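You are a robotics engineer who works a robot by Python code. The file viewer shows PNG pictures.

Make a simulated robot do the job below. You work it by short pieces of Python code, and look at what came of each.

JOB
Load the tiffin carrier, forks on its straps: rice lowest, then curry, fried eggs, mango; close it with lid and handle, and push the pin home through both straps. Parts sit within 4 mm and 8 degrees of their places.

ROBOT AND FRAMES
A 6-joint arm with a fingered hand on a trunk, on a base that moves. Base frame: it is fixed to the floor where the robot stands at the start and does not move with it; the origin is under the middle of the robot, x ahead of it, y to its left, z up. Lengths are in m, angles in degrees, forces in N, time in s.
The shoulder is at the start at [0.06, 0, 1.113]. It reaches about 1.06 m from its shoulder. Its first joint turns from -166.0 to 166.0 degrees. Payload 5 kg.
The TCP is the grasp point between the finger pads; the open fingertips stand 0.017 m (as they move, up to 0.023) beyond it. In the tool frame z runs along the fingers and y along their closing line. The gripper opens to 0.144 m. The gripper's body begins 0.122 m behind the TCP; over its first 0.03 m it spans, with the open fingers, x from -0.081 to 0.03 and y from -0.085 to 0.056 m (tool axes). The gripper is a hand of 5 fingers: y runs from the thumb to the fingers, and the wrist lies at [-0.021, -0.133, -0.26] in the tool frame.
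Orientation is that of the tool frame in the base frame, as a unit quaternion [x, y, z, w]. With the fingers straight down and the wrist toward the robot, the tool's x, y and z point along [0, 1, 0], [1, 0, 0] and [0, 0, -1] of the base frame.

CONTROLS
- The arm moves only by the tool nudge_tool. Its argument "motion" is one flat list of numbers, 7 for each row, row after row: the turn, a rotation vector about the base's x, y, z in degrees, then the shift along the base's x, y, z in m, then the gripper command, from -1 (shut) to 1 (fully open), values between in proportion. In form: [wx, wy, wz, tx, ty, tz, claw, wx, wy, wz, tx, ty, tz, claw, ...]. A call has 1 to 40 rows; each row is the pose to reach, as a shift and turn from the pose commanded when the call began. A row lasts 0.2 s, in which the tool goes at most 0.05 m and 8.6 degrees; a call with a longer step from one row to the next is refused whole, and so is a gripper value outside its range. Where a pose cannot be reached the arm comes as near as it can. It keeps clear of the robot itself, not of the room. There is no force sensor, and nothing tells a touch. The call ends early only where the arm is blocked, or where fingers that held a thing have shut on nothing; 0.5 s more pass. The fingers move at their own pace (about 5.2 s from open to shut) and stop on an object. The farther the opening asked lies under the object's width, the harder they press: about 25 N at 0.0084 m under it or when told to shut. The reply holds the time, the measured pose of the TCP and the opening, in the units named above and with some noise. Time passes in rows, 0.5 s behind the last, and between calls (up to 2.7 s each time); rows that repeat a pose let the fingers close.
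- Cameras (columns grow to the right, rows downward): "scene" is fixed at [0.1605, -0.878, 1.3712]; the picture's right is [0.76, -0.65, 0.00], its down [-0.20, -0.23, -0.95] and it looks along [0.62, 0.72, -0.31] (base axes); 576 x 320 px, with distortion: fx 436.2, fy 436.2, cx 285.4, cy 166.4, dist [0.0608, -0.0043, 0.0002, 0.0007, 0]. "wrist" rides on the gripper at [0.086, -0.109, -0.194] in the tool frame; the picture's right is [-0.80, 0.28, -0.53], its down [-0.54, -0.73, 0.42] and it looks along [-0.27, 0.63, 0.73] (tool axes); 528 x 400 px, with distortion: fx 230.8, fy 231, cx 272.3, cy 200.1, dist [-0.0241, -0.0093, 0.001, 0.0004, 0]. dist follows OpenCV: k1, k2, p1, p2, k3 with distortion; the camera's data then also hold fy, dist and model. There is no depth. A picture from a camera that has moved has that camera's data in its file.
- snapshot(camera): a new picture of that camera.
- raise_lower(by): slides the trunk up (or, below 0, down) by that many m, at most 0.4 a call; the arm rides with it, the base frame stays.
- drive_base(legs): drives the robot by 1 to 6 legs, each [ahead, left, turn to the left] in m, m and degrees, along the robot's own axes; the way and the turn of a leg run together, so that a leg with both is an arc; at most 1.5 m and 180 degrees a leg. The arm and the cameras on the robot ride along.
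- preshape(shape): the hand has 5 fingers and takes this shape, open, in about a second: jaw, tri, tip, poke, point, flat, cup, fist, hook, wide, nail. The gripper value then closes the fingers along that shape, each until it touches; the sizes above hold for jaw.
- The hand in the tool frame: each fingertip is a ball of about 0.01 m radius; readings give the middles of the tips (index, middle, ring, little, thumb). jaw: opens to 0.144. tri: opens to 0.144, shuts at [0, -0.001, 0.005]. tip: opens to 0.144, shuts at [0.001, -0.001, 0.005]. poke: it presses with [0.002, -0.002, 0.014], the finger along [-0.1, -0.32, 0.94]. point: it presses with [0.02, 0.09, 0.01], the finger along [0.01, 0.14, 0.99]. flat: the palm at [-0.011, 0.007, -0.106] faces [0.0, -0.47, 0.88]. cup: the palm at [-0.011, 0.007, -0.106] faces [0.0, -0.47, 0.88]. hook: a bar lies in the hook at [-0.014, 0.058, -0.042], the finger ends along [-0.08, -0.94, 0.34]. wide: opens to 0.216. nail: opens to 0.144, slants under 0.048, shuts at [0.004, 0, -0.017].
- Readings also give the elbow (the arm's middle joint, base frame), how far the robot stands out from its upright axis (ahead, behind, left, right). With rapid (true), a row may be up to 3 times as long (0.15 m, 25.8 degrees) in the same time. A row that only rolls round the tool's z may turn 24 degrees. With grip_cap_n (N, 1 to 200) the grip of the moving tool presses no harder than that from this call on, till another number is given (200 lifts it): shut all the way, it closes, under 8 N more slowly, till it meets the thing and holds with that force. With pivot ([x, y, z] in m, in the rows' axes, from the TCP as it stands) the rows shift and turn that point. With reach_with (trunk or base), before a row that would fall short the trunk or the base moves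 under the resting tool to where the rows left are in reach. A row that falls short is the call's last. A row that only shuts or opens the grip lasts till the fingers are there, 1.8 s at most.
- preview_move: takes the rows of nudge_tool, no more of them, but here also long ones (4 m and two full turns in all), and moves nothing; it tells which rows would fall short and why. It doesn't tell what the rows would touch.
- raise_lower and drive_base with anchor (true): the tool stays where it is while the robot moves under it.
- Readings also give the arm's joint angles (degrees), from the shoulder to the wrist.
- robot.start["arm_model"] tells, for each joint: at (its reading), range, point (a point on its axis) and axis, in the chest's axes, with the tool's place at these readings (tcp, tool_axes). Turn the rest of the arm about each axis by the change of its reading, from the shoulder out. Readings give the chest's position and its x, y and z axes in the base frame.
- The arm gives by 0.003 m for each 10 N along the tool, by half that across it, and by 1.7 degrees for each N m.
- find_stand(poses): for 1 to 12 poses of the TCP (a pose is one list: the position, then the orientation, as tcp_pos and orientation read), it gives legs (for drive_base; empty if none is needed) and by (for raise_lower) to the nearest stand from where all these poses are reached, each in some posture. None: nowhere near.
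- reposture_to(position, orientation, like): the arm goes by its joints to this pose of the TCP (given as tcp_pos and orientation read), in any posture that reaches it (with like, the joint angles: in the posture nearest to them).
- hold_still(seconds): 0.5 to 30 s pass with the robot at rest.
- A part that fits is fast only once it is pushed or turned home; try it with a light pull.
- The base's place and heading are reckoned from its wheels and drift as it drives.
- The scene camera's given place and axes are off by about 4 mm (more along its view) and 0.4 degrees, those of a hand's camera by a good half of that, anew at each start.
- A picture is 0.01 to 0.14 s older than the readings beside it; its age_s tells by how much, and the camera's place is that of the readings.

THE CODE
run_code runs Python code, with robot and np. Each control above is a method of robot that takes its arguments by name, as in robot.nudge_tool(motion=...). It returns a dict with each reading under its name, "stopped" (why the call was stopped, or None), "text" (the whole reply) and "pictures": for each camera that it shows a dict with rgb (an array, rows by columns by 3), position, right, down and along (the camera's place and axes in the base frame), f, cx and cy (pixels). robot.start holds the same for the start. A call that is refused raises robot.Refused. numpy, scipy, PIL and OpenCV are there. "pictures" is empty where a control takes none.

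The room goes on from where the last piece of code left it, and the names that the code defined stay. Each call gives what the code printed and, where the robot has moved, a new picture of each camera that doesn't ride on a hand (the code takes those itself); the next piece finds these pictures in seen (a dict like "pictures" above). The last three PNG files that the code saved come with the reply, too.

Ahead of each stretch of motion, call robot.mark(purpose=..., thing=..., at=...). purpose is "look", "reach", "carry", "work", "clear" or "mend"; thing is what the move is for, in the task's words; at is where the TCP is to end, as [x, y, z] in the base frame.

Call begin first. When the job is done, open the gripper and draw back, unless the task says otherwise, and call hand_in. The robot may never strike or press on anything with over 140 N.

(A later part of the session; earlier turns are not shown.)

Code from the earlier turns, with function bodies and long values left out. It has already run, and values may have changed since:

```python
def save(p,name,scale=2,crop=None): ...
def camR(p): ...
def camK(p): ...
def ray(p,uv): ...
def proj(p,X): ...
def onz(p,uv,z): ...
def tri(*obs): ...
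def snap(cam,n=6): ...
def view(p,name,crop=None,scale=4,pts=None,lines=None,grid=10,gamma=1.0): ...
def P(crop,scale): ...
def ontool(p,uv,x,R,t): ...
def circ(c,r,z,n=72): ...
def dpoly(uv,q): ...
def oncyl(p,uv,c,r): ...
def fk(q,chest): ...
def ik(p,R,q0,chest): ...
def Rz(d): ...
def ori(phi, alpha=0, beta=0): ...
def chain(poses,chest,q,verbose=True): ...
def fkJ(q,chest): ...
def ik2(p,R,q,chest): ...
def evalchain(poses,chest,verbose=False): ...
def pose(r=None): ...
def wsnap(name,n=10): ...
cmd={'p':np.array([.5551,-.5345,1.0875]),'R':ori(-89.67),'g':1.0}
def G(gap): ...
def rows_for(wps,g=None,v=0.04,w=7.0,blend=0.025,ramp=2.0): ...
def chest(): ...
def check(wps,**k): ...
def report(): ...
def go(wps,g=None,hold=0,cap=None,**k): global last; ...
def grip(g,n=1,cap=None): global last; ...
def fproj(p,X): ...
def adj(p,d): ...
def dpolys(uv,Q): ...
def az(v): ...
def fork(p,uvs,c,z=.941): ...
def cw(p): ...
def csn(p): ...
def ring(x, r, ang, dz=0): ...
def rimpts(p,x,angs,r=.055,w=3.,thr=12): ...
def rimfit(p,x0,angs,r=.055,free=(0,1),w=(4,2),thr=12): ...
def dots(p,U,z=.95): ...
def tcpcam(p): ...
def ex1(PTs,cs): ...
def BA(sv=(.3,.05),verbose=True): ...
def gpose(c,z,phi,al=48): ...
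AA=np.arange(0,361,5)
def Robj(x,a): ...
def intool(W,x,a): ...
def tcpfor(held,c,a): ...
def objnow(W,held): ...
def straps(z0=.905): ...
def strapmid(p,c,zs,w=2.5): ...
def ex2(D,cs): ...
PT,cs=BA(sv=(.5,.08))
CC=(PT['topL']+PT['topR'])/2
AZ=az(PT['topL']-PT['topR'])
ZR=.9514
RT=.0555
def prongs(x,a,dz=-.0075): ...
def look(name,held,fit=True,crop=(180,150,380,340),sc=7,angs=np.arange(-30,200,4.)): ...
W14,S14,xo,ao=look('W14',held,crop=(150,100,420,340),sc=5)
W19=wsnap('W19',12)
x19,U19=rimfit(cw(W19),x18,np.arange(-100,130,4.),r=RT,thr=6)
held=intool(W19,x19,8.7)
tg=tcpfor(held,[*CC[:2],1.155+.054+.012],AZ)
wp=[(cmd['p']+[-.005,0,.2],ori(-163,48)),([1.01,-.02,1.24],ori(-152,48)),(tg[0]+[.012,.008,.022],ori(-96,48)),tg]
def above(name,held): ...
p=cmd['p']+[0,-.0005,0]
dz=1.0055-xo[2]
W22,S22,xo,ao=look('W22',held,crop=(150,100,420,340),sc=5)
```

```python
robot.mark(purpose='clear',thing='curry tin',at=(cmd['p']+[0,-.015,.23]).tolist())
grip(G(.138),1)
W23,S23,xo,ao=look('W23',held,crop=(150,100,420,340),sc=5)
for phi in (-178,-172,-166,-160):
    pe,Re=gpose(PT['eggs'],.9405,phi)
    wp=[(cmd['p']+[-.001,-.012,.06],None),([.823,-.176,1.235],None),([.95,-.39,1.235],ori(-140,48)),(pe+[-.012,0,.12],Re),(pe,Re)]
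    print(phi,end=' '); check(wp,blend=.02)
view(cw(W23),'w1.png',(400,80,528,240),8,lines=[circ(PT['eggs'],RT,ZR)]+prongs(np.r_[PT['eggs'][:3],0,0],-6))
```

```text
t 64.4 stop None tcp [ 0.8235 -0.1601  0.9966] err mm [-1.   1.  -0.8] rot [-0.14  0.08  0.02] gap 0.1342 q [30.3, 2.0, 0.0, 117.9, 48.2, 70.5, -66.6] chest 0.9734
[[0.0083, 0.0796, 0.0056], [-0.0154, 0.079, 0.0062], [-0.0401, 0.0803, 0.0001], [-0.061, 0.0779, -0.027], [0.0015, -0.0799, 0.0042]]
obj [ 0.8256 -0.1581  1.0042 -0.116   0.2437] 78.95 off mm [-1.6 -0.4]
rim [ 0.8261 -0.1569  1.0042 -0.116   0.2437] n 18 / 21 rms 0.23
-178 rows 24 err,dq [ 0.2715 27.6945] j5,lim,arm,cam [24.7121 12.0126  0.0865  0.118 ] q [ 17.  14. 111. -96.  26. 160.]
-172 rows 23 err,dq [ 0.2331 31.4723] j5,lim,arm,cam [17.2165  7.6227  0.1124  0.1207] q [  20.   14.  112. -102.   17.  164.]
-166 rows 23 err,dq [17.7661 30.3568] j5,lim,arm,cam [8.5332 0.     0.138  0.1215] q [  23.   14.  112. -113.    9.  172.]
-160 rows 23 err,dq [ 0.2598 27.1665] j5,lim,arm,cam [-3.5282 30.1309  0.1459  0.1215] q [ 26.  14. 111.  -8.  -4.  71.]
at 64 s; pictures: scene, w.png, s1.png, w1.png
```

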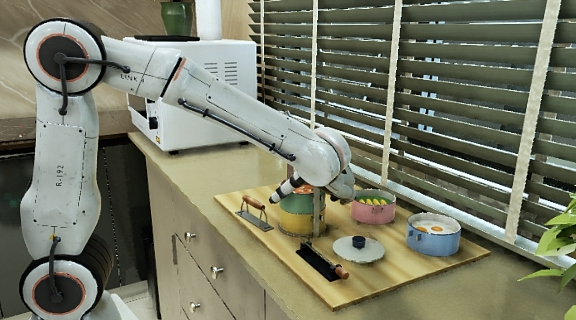

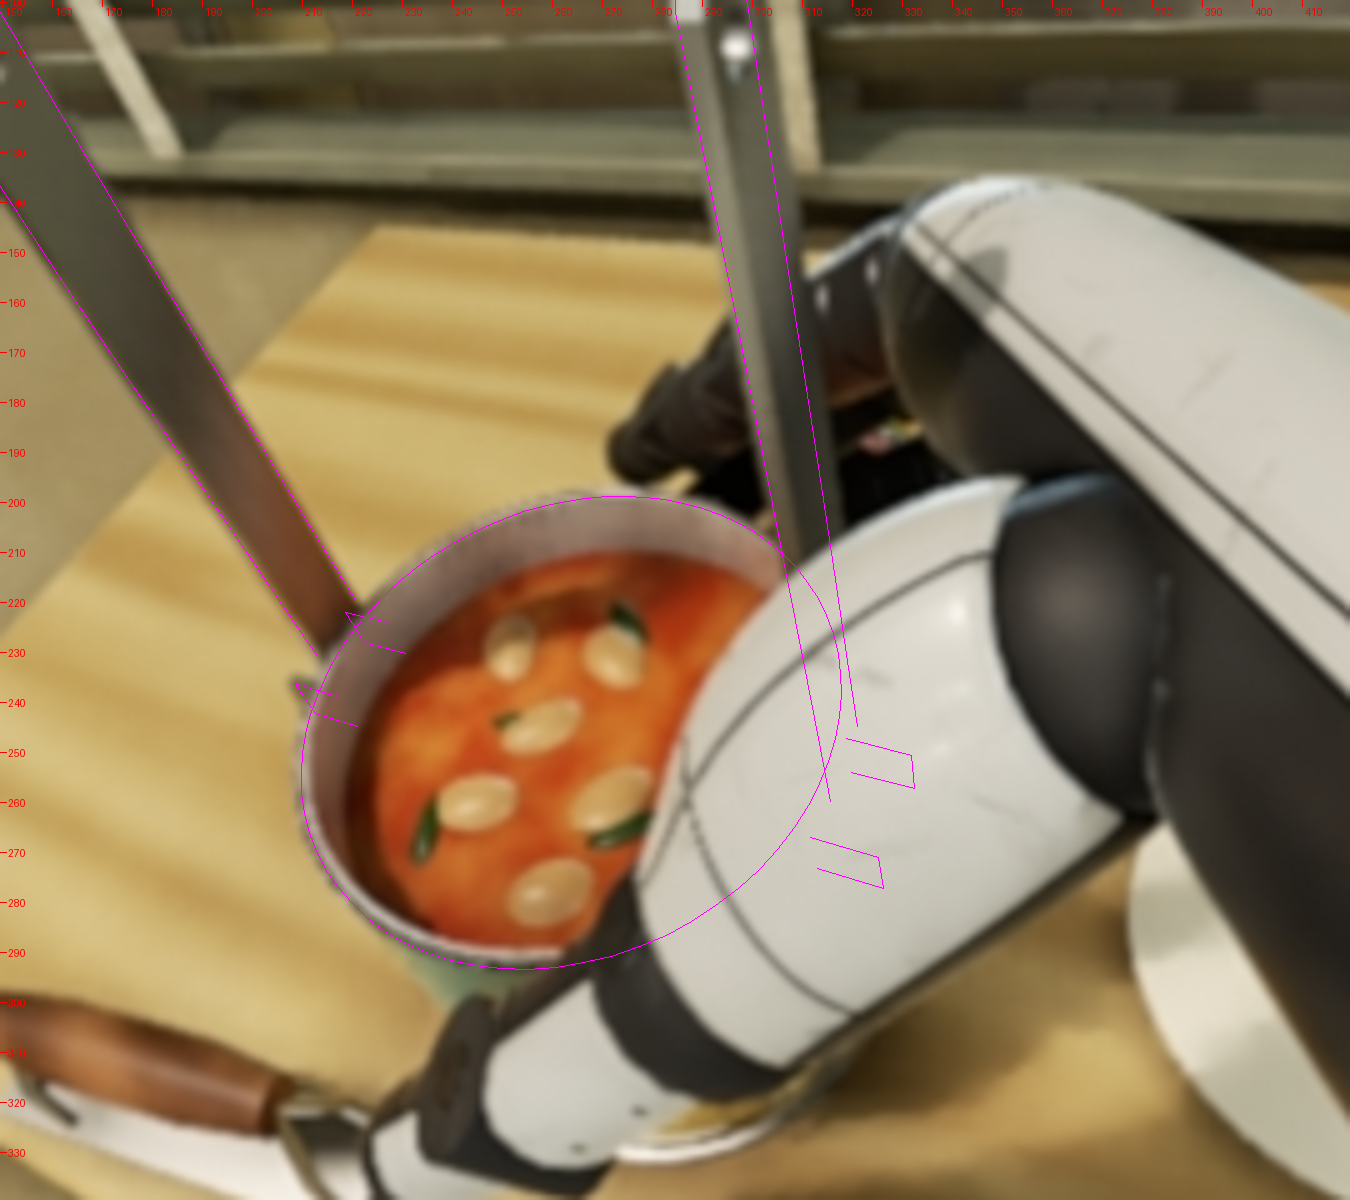

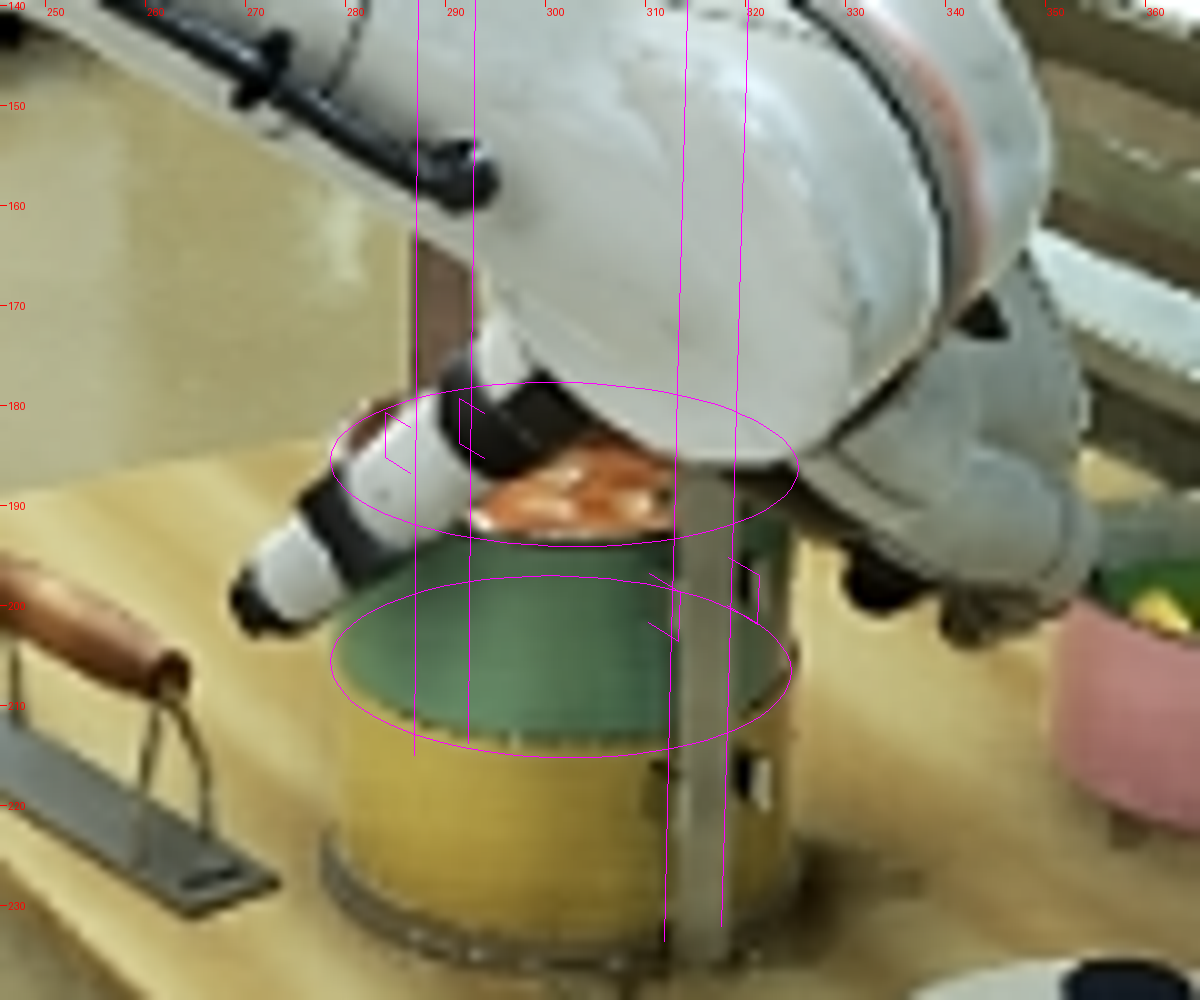

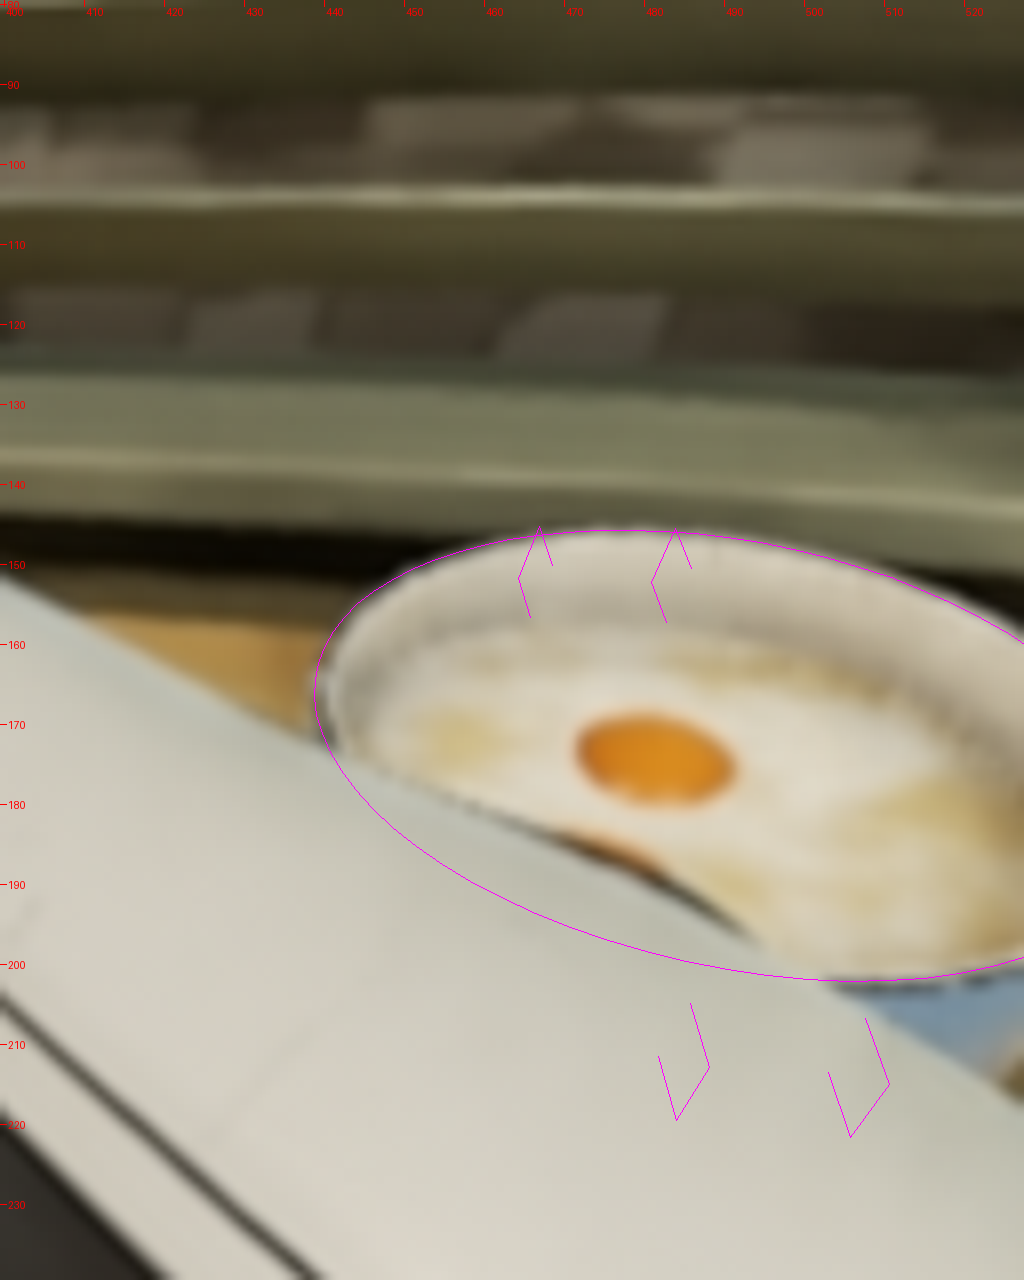

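```python
pe,Re=gpose(PT['eggs'],.9405,-174)
wp=[(cmd['p']+[-.001,-.012,.06],None),([.823,-.176,1.235],None),([.96,-.40,1.235],ori(-160,48)),(pe+[-.012,0,.14],Re),(pe+[-.008,0,.065],Re)]
rows,_=check(wp+[(pe,Re)],blend=.02); print(robot.preview_move(motion=[float(x) for r in rows for x in r])['text'])
robot.mark(purpose='reach',thing='fried eggs tin',at=pe.tolist())
go(wp,blend=.02)
W24=wsnap('W24',12)
x24,U24=rimfit(cw(W24),PT['eggs'][:3],np.arange(-120,120,4.),r=RT,thr=6)
view(cw(W24),'w.png',(180,170,340,340),8,lines=[ring(x24,RT,AA)]+prongs(x24,-6))
view(cw(W14),'w1.png',(420,100,528,220),8,lines=[circ(PT['eggs'],RT,ZR)]+prongs(np.r_[PT['eggs'][:3],0,0],-6))
```

```text
rows 25 err,dq [ 0.2208 17.4371] j5,lim,arm,cam [20.1149  9.3949  0.1038  0.1191] q [  19.   14.  112. -100.   20.  163.]
every row is in reach
fingertips at the last pose, as now bent (base frame): [[1.002, -0.49, 0.947], [0.986, -0.491, 0.927], [0.966, -0.494, 0.914], [0.933, -0.495, 0.915], [0.979, -0.331, 0.941]]
t 70.2 stop None tcp [ 0.9766 -0.4113  1.0077] err mm [ 0.5  0.4 -0.5] rot [-0.2   0.15  0.06] gap 0.1351 q [19.3, 8.0, 0.0, 108.9, -73.9, 21.5, 134.6] chest 0.9734
rim [ 0.9871 -0.4134  0.9513  0.      0.    ] n 21 / 21 rms 0.24
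at 70 s; pictures: scene, w.png, w1.png
```

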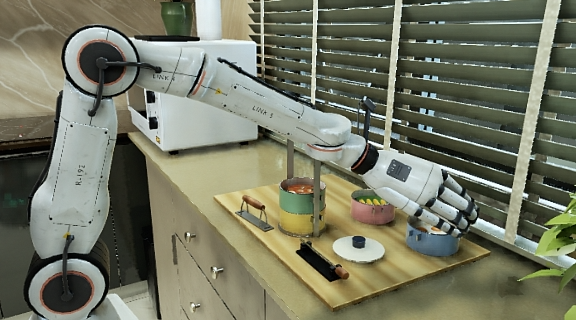

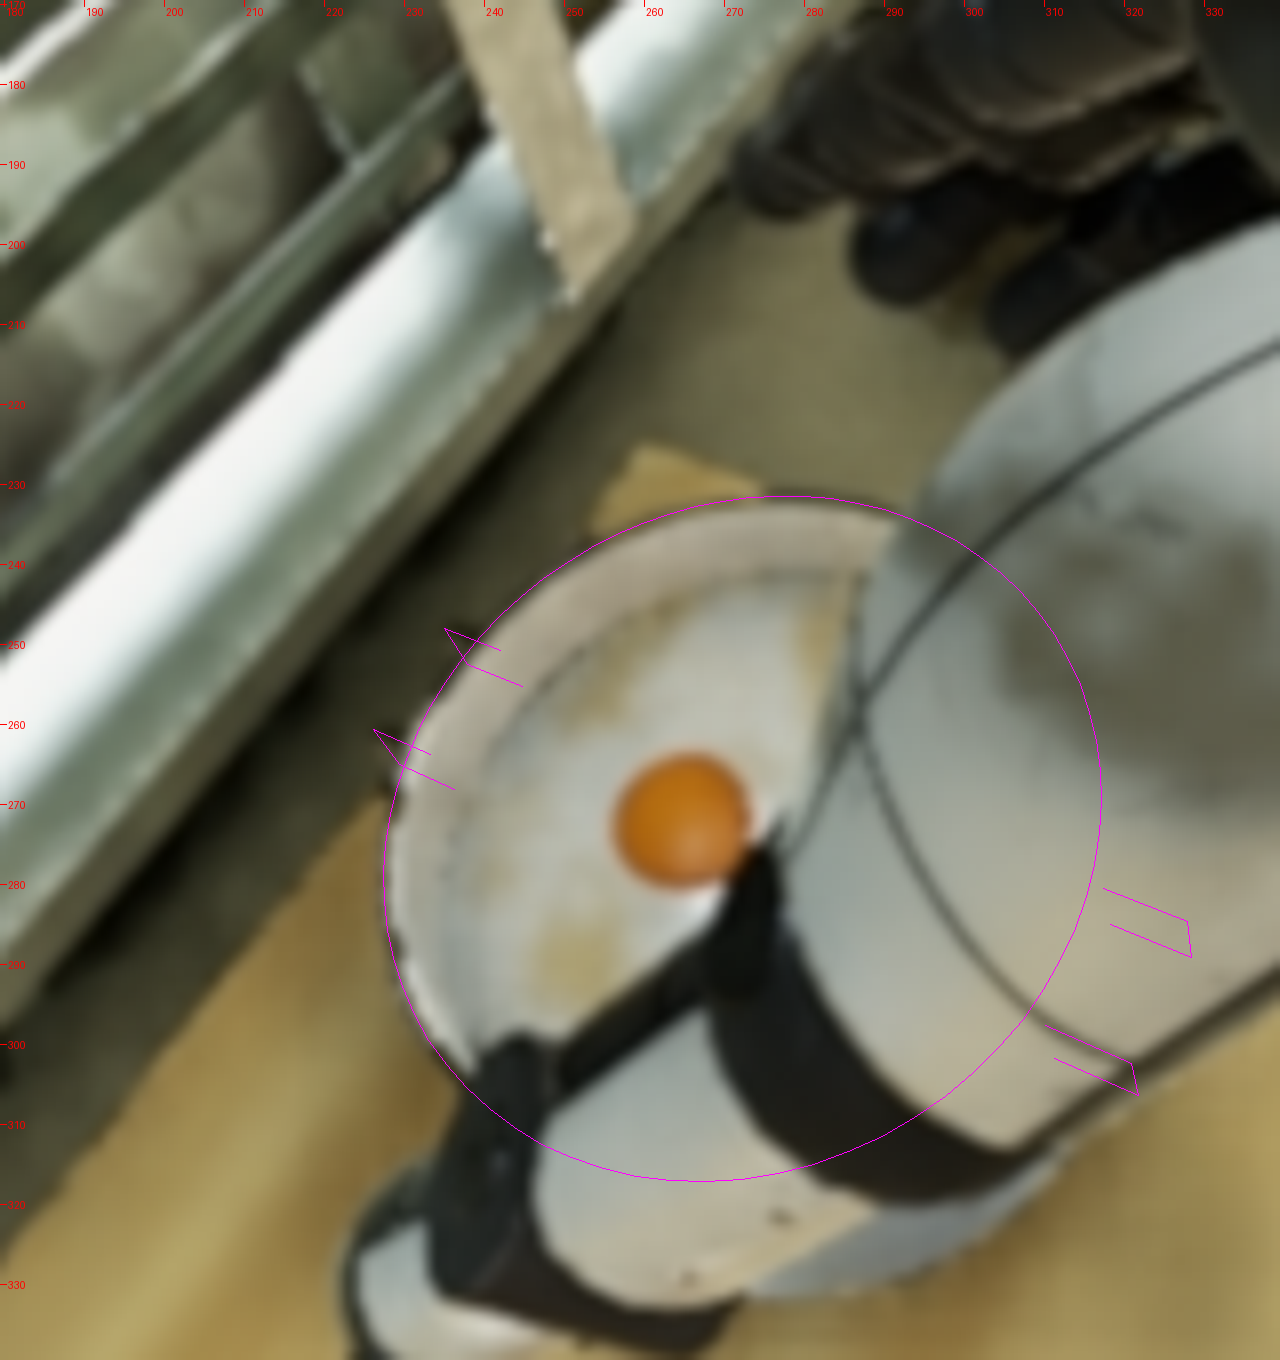

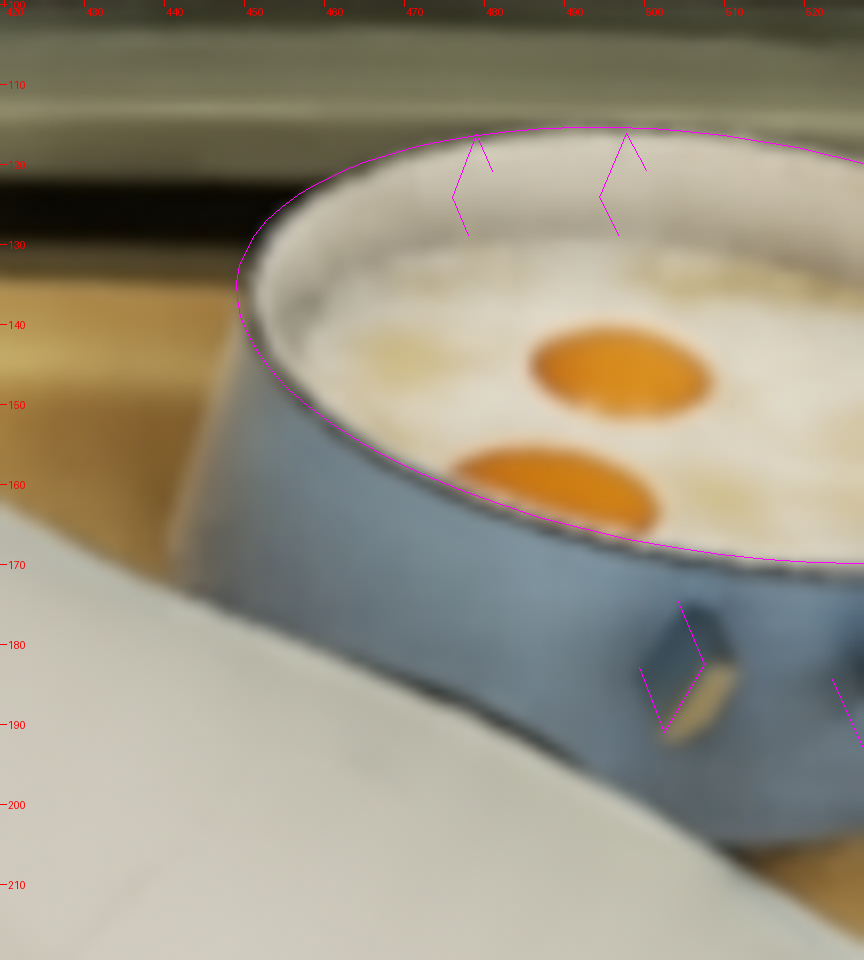

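```python
pe,Re=gpose([.9865,-.4128],.9405,-174)
go([(pe,Re)],v=.02)
W25=wsnap('W25',12); x25,_=rimfit(cw(W25),x24,np.arange(-110,120,4.),r=RT,thr=6); print(tcpcam(W25)[0]-pe)
grip(G(.101),1,cap=20)
W26=wsnap('W26',12); x26,_=rimfit(cw(W26),x25,np.arange(-110,120,4.),r=RT,thr=6)
view(cw(W25),'w1.png',(195,175,325,325),8,lines=[ring(x25,RT,AA)]+prongs(x25,-5.5)); view(cw(W26),'w.png',(195,175,325,325),8,lines=[ring(x26,RT,AA)]+prongs(x26,-5.5))
```

```text
t 71.8 stop None tcp [ 0.9854 -0.4109  0.943 ] err mm [ 1.9  2.2 -0.2] rot [0.01 0.16 0.16] gap 0.1351 q [19.0, 13.9, 0.0, 111.6, -99.8, 20.3, 162.6] chest 0.9734
rim [ 0.9853 -0.4125  0.9513  0.      0.    ] n 28 / 31 rms 0.27
[ 0.0006  0.0012 -0.0018]
t 73.2 stop None tcp [ 0.9855 -0.4105  0.9433] err mm [2.  2.6 0.1] rot [-0.24 -0.01  0.17] gap 0.1079 q [18.9, 13.8, 0.0, 111.6, -99.7, 20.3, 162.5] chest 0.9734
[[0.0088, 0.0652, 0.006], [-0.0153, 0.0653, 0.0063], [-0.0389, 0.0601, 0.0], [-0.0606, 0.0623, -0.0189], [-0.0005, -0.0621, 0.0051]]
rim [ 0.9879 -0.4132  0.9513  0.      0.    ] n 19 / 23 rms 0.39
at 73 s; pictures: scene, w1.png, w.png
```

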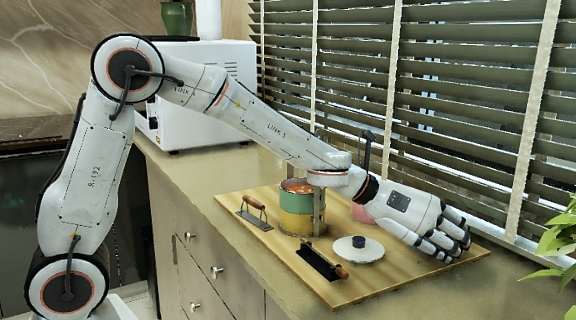

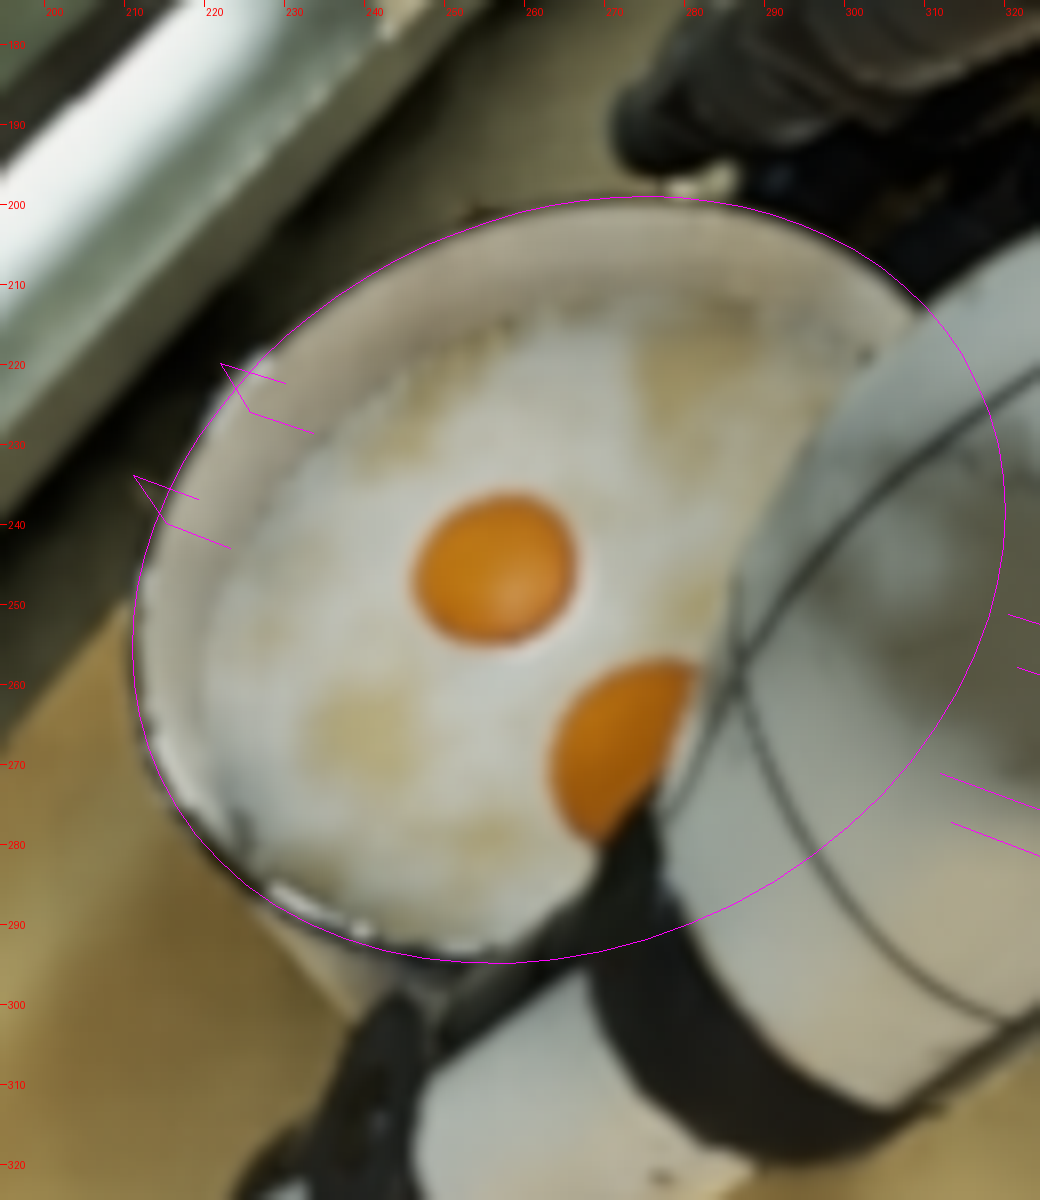

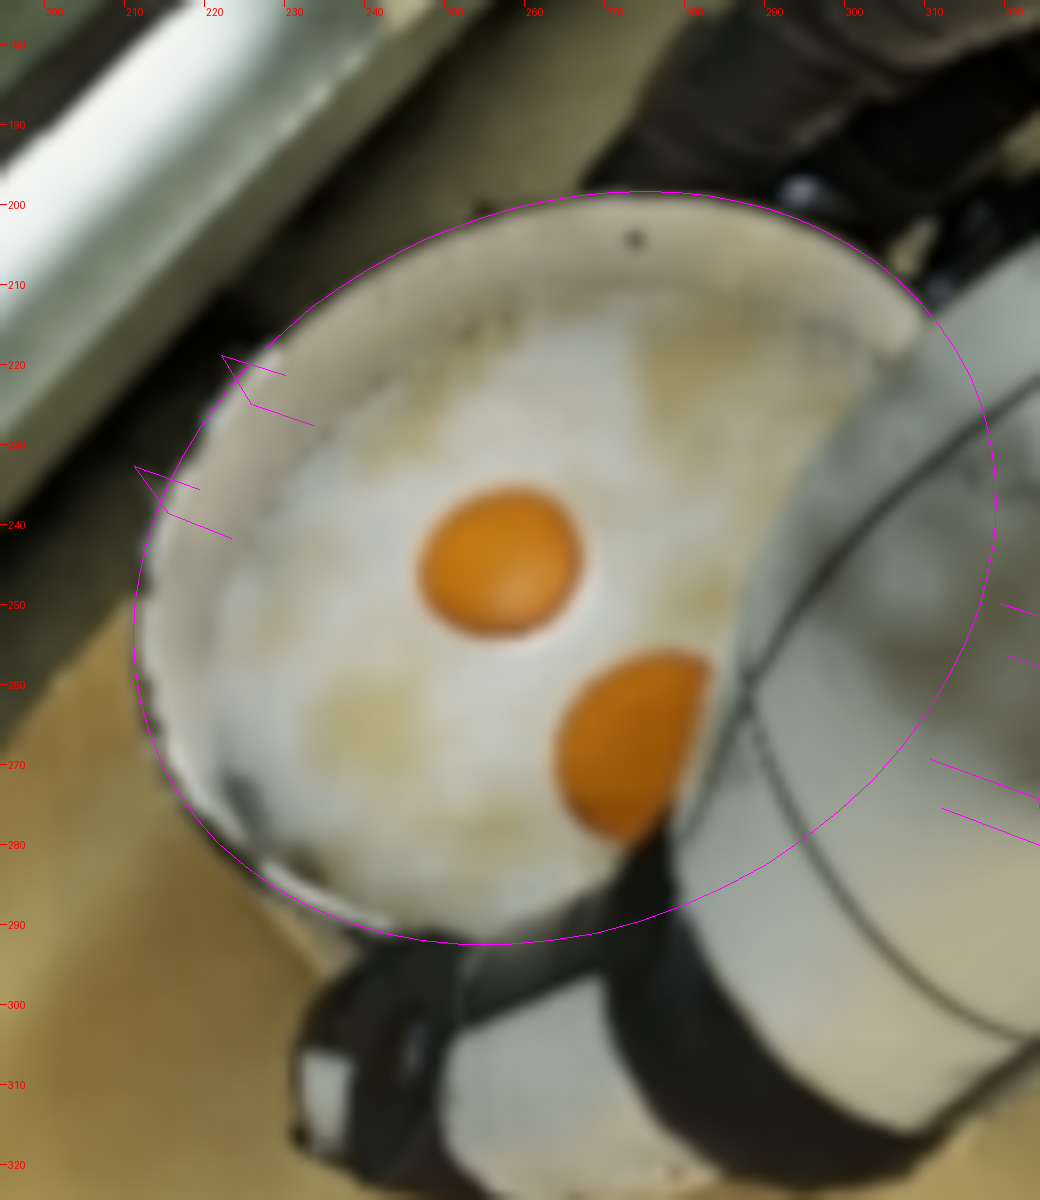

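```python
held=intool(W26,x26,-5.5); print(held[0])
tg=tcpfor(held,[CC[0]-.0003,CC[1],1.155+.054+.012],AZ)
robot.mark(purpose='carry',thing='fried eggs tin',at=tcpfor(held,[*CC[:2],1.056],AZ)[0].tolist())
wp=[(cmd['p']+[-.005,0,.12],ori(-174,48)),([.95,-.37,1.235],ori(-150,48)),(tg[0]+[.006,-.012,.024],ori(-93,48)),tg]
check(wp,w=6); go(wp,w=6,ramp=3)
W27,S27,x27,ao=above('W27',held); print(cmd['p'])
```

```text
[ 0.0082  0.0029 -0.004 ]
rows 20 err,dq [ 0.1128 22.8807] j5,lim,arm,cam [19.9611 13.4922  0.1053  0.1207] q [ 30.  -1.  91.  29.  93. -48.]
t 77.8 stop None tcp [ 0.825  -0.1597  1.212 ] err mm [ 0.9  0.6 -0.2] rot [-0.06  0.03 -0.08] gap 0.1063 q [30.3, -1.3, 0.0, 90.7, 29.0, 92.7, -47.7] chest 0.9734
[ 0.8268 -0.1589  1.2201 -0.0794  0.0792] 78.8665583206882
rim [ 0.8263 -0.1592  1.2201 -0.0794  0.0792] n 21 / 26 rms 0.32
off mm [-0.8965 -1.5354]
[ 0.8241 -0.1603  1.2122]
at 78 s; pictures: scene, w.png, s1.png
```

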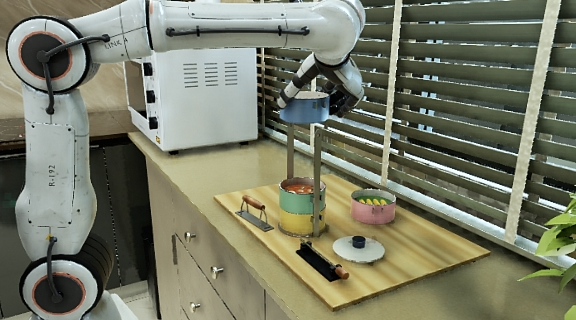

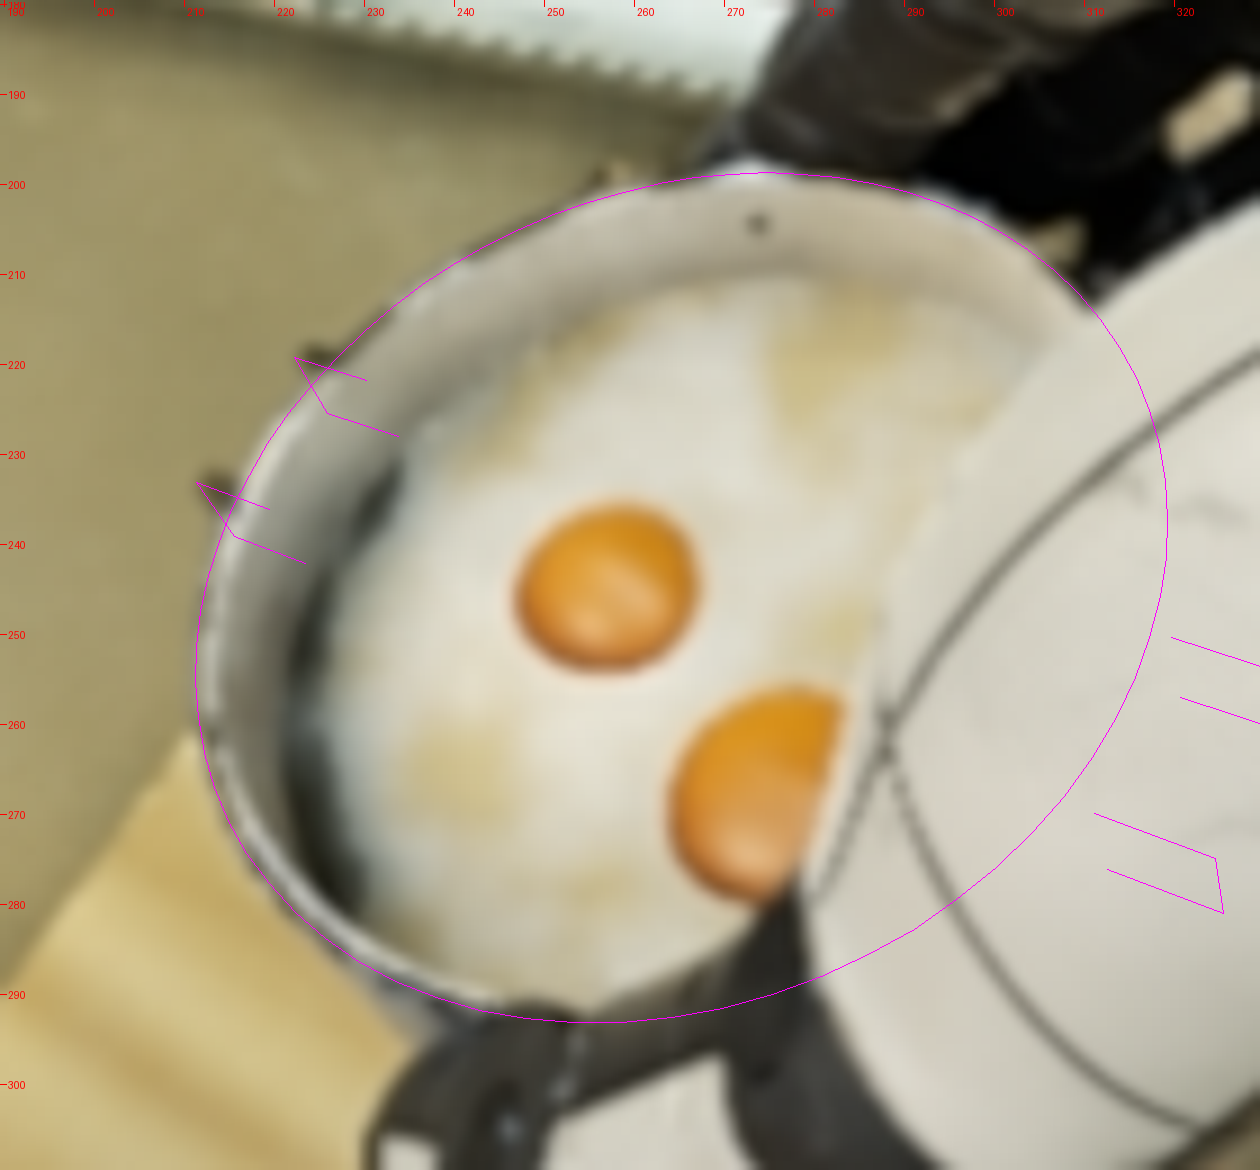

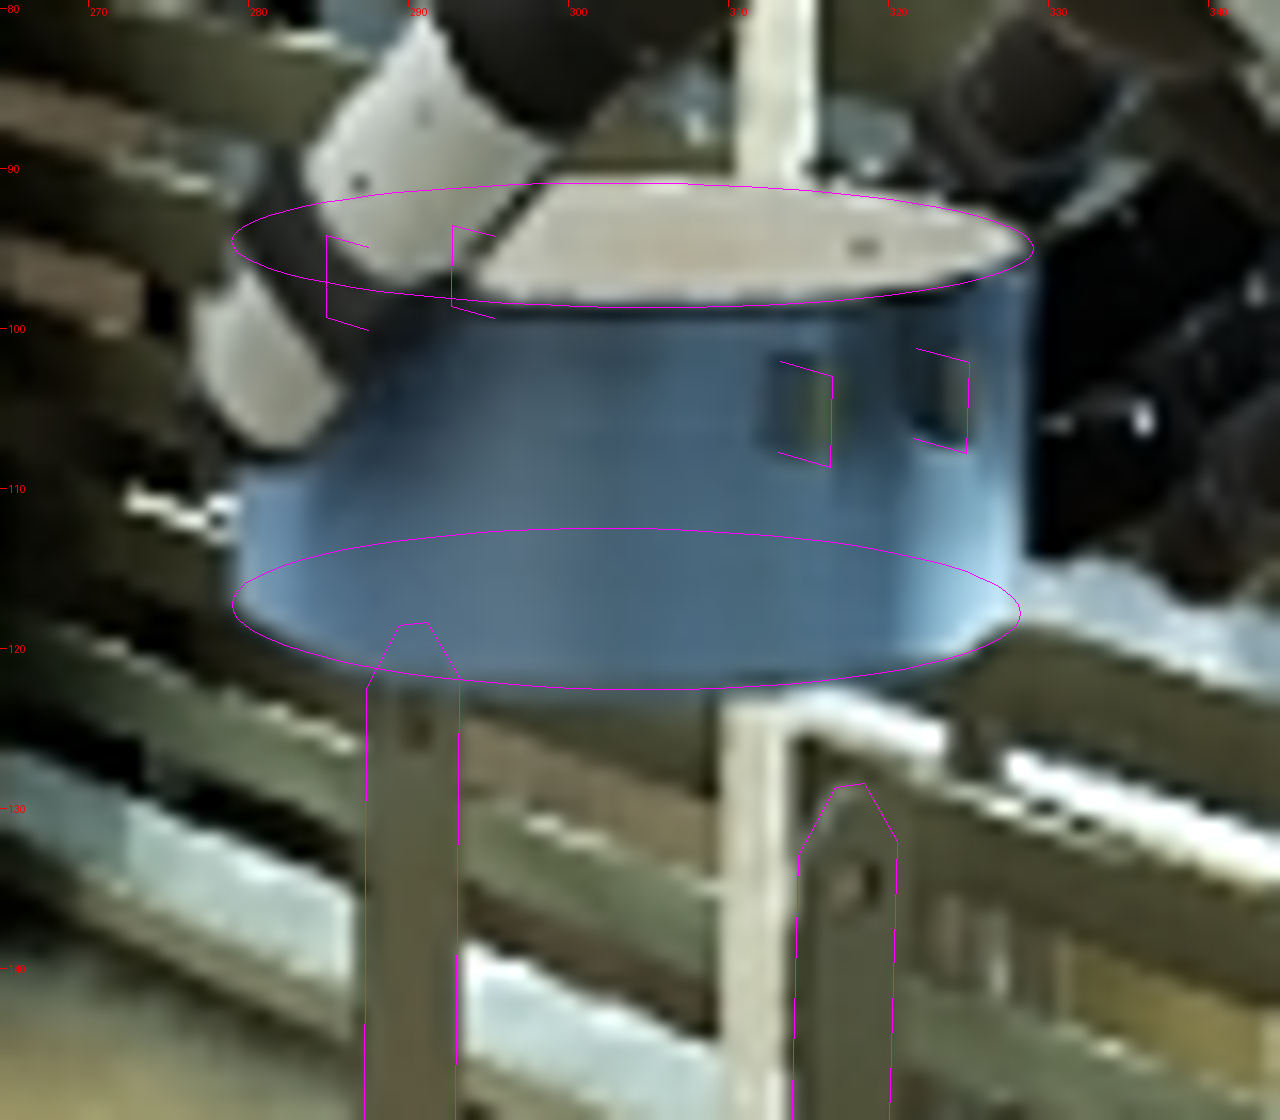

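```python
held=intool(W27,x27,ao-.7)
p=cmd['p']+[.0002,.0013,0]; R=Rz(.7)@cmd['R']
go([(p-[0,0,.004],R),(p-[0,0,.08],R)],v=.009,blend=.002)
W28,S28,xo,ao=look('W28',held)
```

```text
t 80.5 stop None tcp [ 0.8238 -0.1591  1.1323] err mm [-0.5 -0.1  0.1] rot [ 0.01  0.14 -0.03] gap 0.1063 q [30.1, -0.7, 0.0, 101.2, 34.2, 85.8, -54.8] chest 0.9734
obj [ 0.8283 -0.1573  1.1417  0.0181  0.2504] 78.85 off mm [1.1 0.4]
rim [ 0.8282 -0.1574  1.1417  0.0181  0.2504] n 29 / 36 rms 0.36
at 80 s; pictures: scene, w.png, s1.png
```

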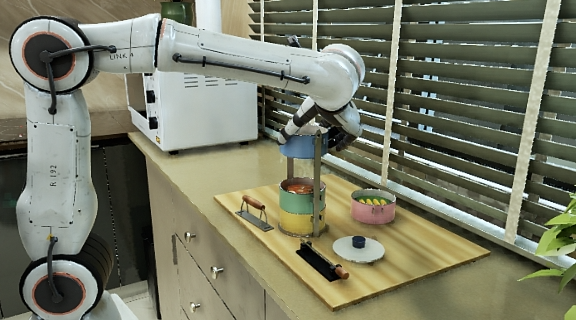

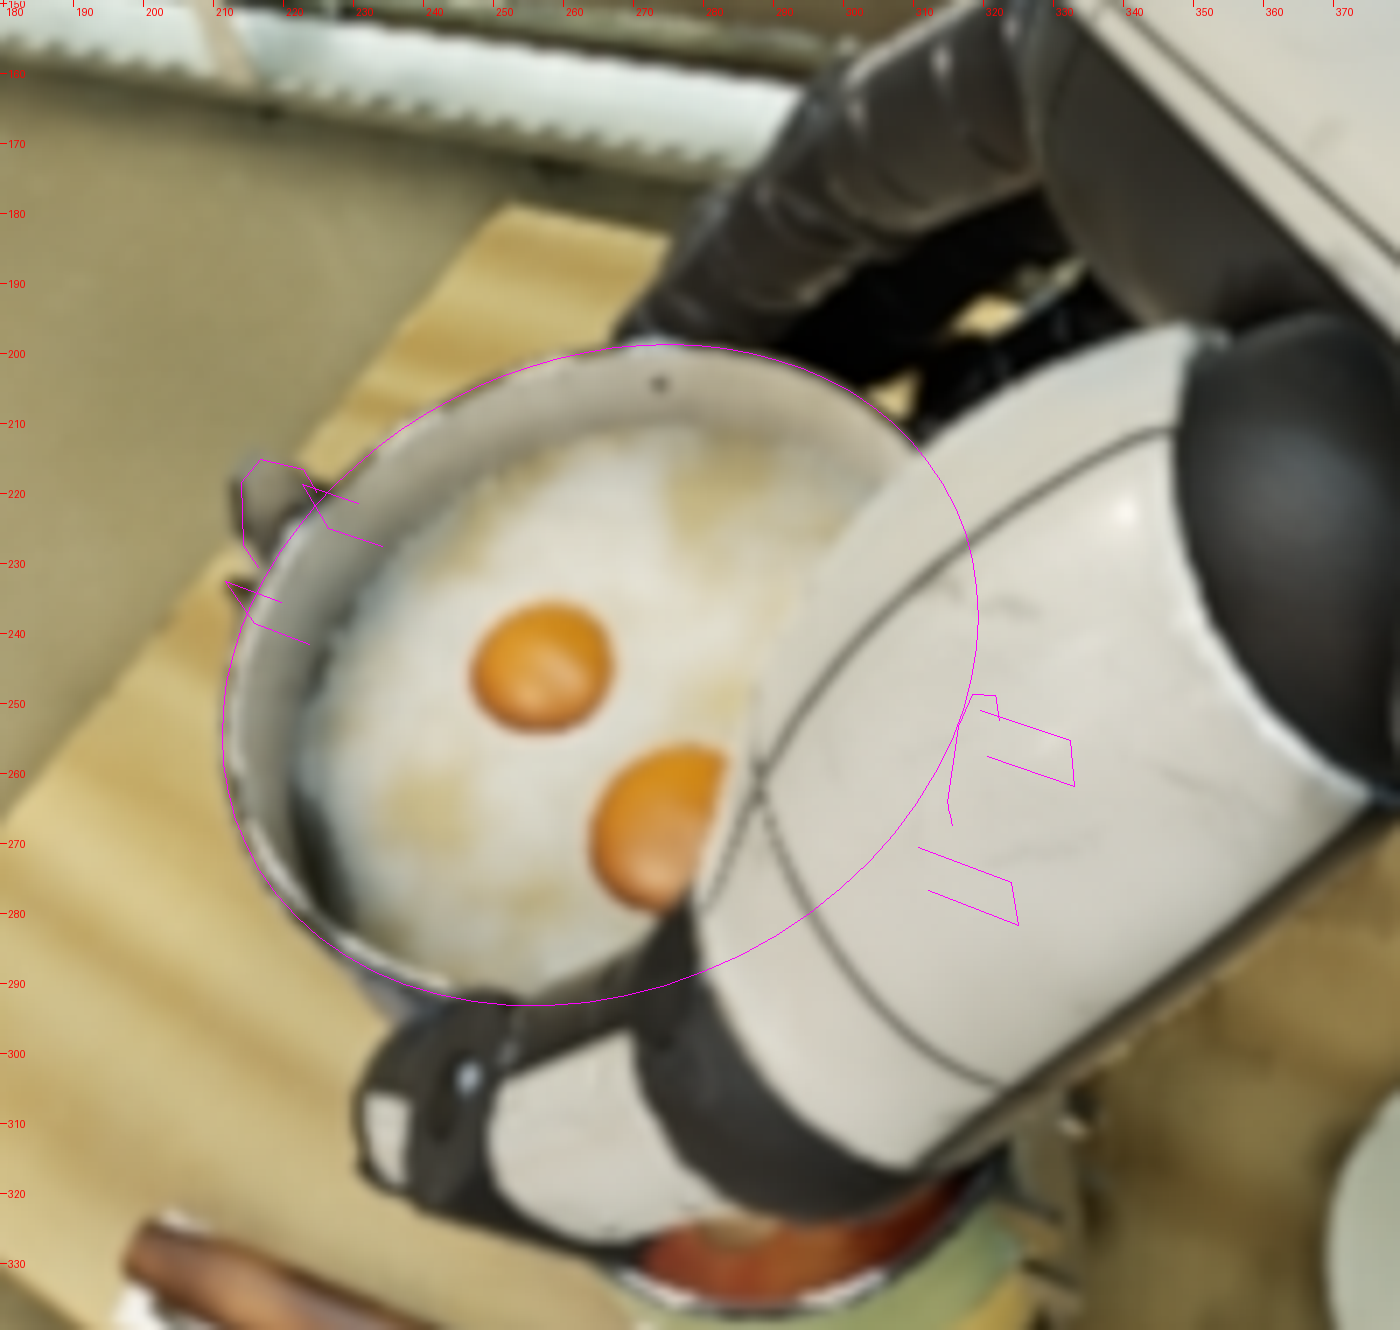

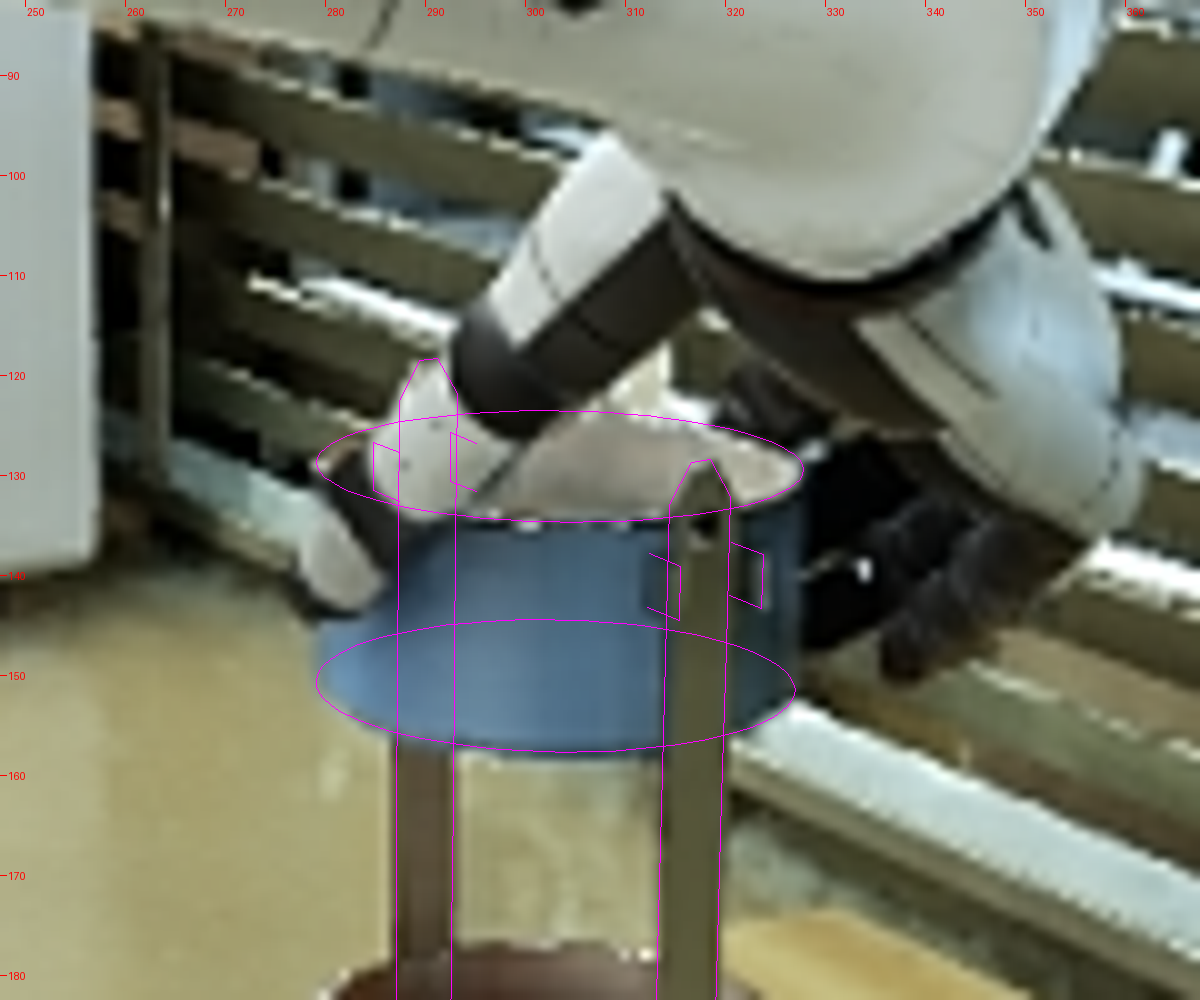

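```python
go([(cmd['p']+[0,0,1.0555-1.141],None)],v=.016,ramp=4)
W29,S29,xo,ao=look('W29',held,crop=(150,100,420,340),sc=5)
```

```text
t 83.4 stop None tcp [ 0.8236 -0.1597  1.0476] err mm [-0.7 -0.7  0.9] rot [-0.02  0.1   0.05] gap 0.1069 q [30.1, 1.9, 0.0, 110.5, 40.9, 78.5, -63.3] chest 0.9734
obj [ 0.826  -0.1566  1.0556  0.0634  0.2544] 78.9 off mm [-1.2  1. ]
rim [ 0.8257 -0.157   1.0556  0.0634  0.2544] n 33 / 42 rms 0.32
at 83 s; pictures: scene, w.png, s1.png
```

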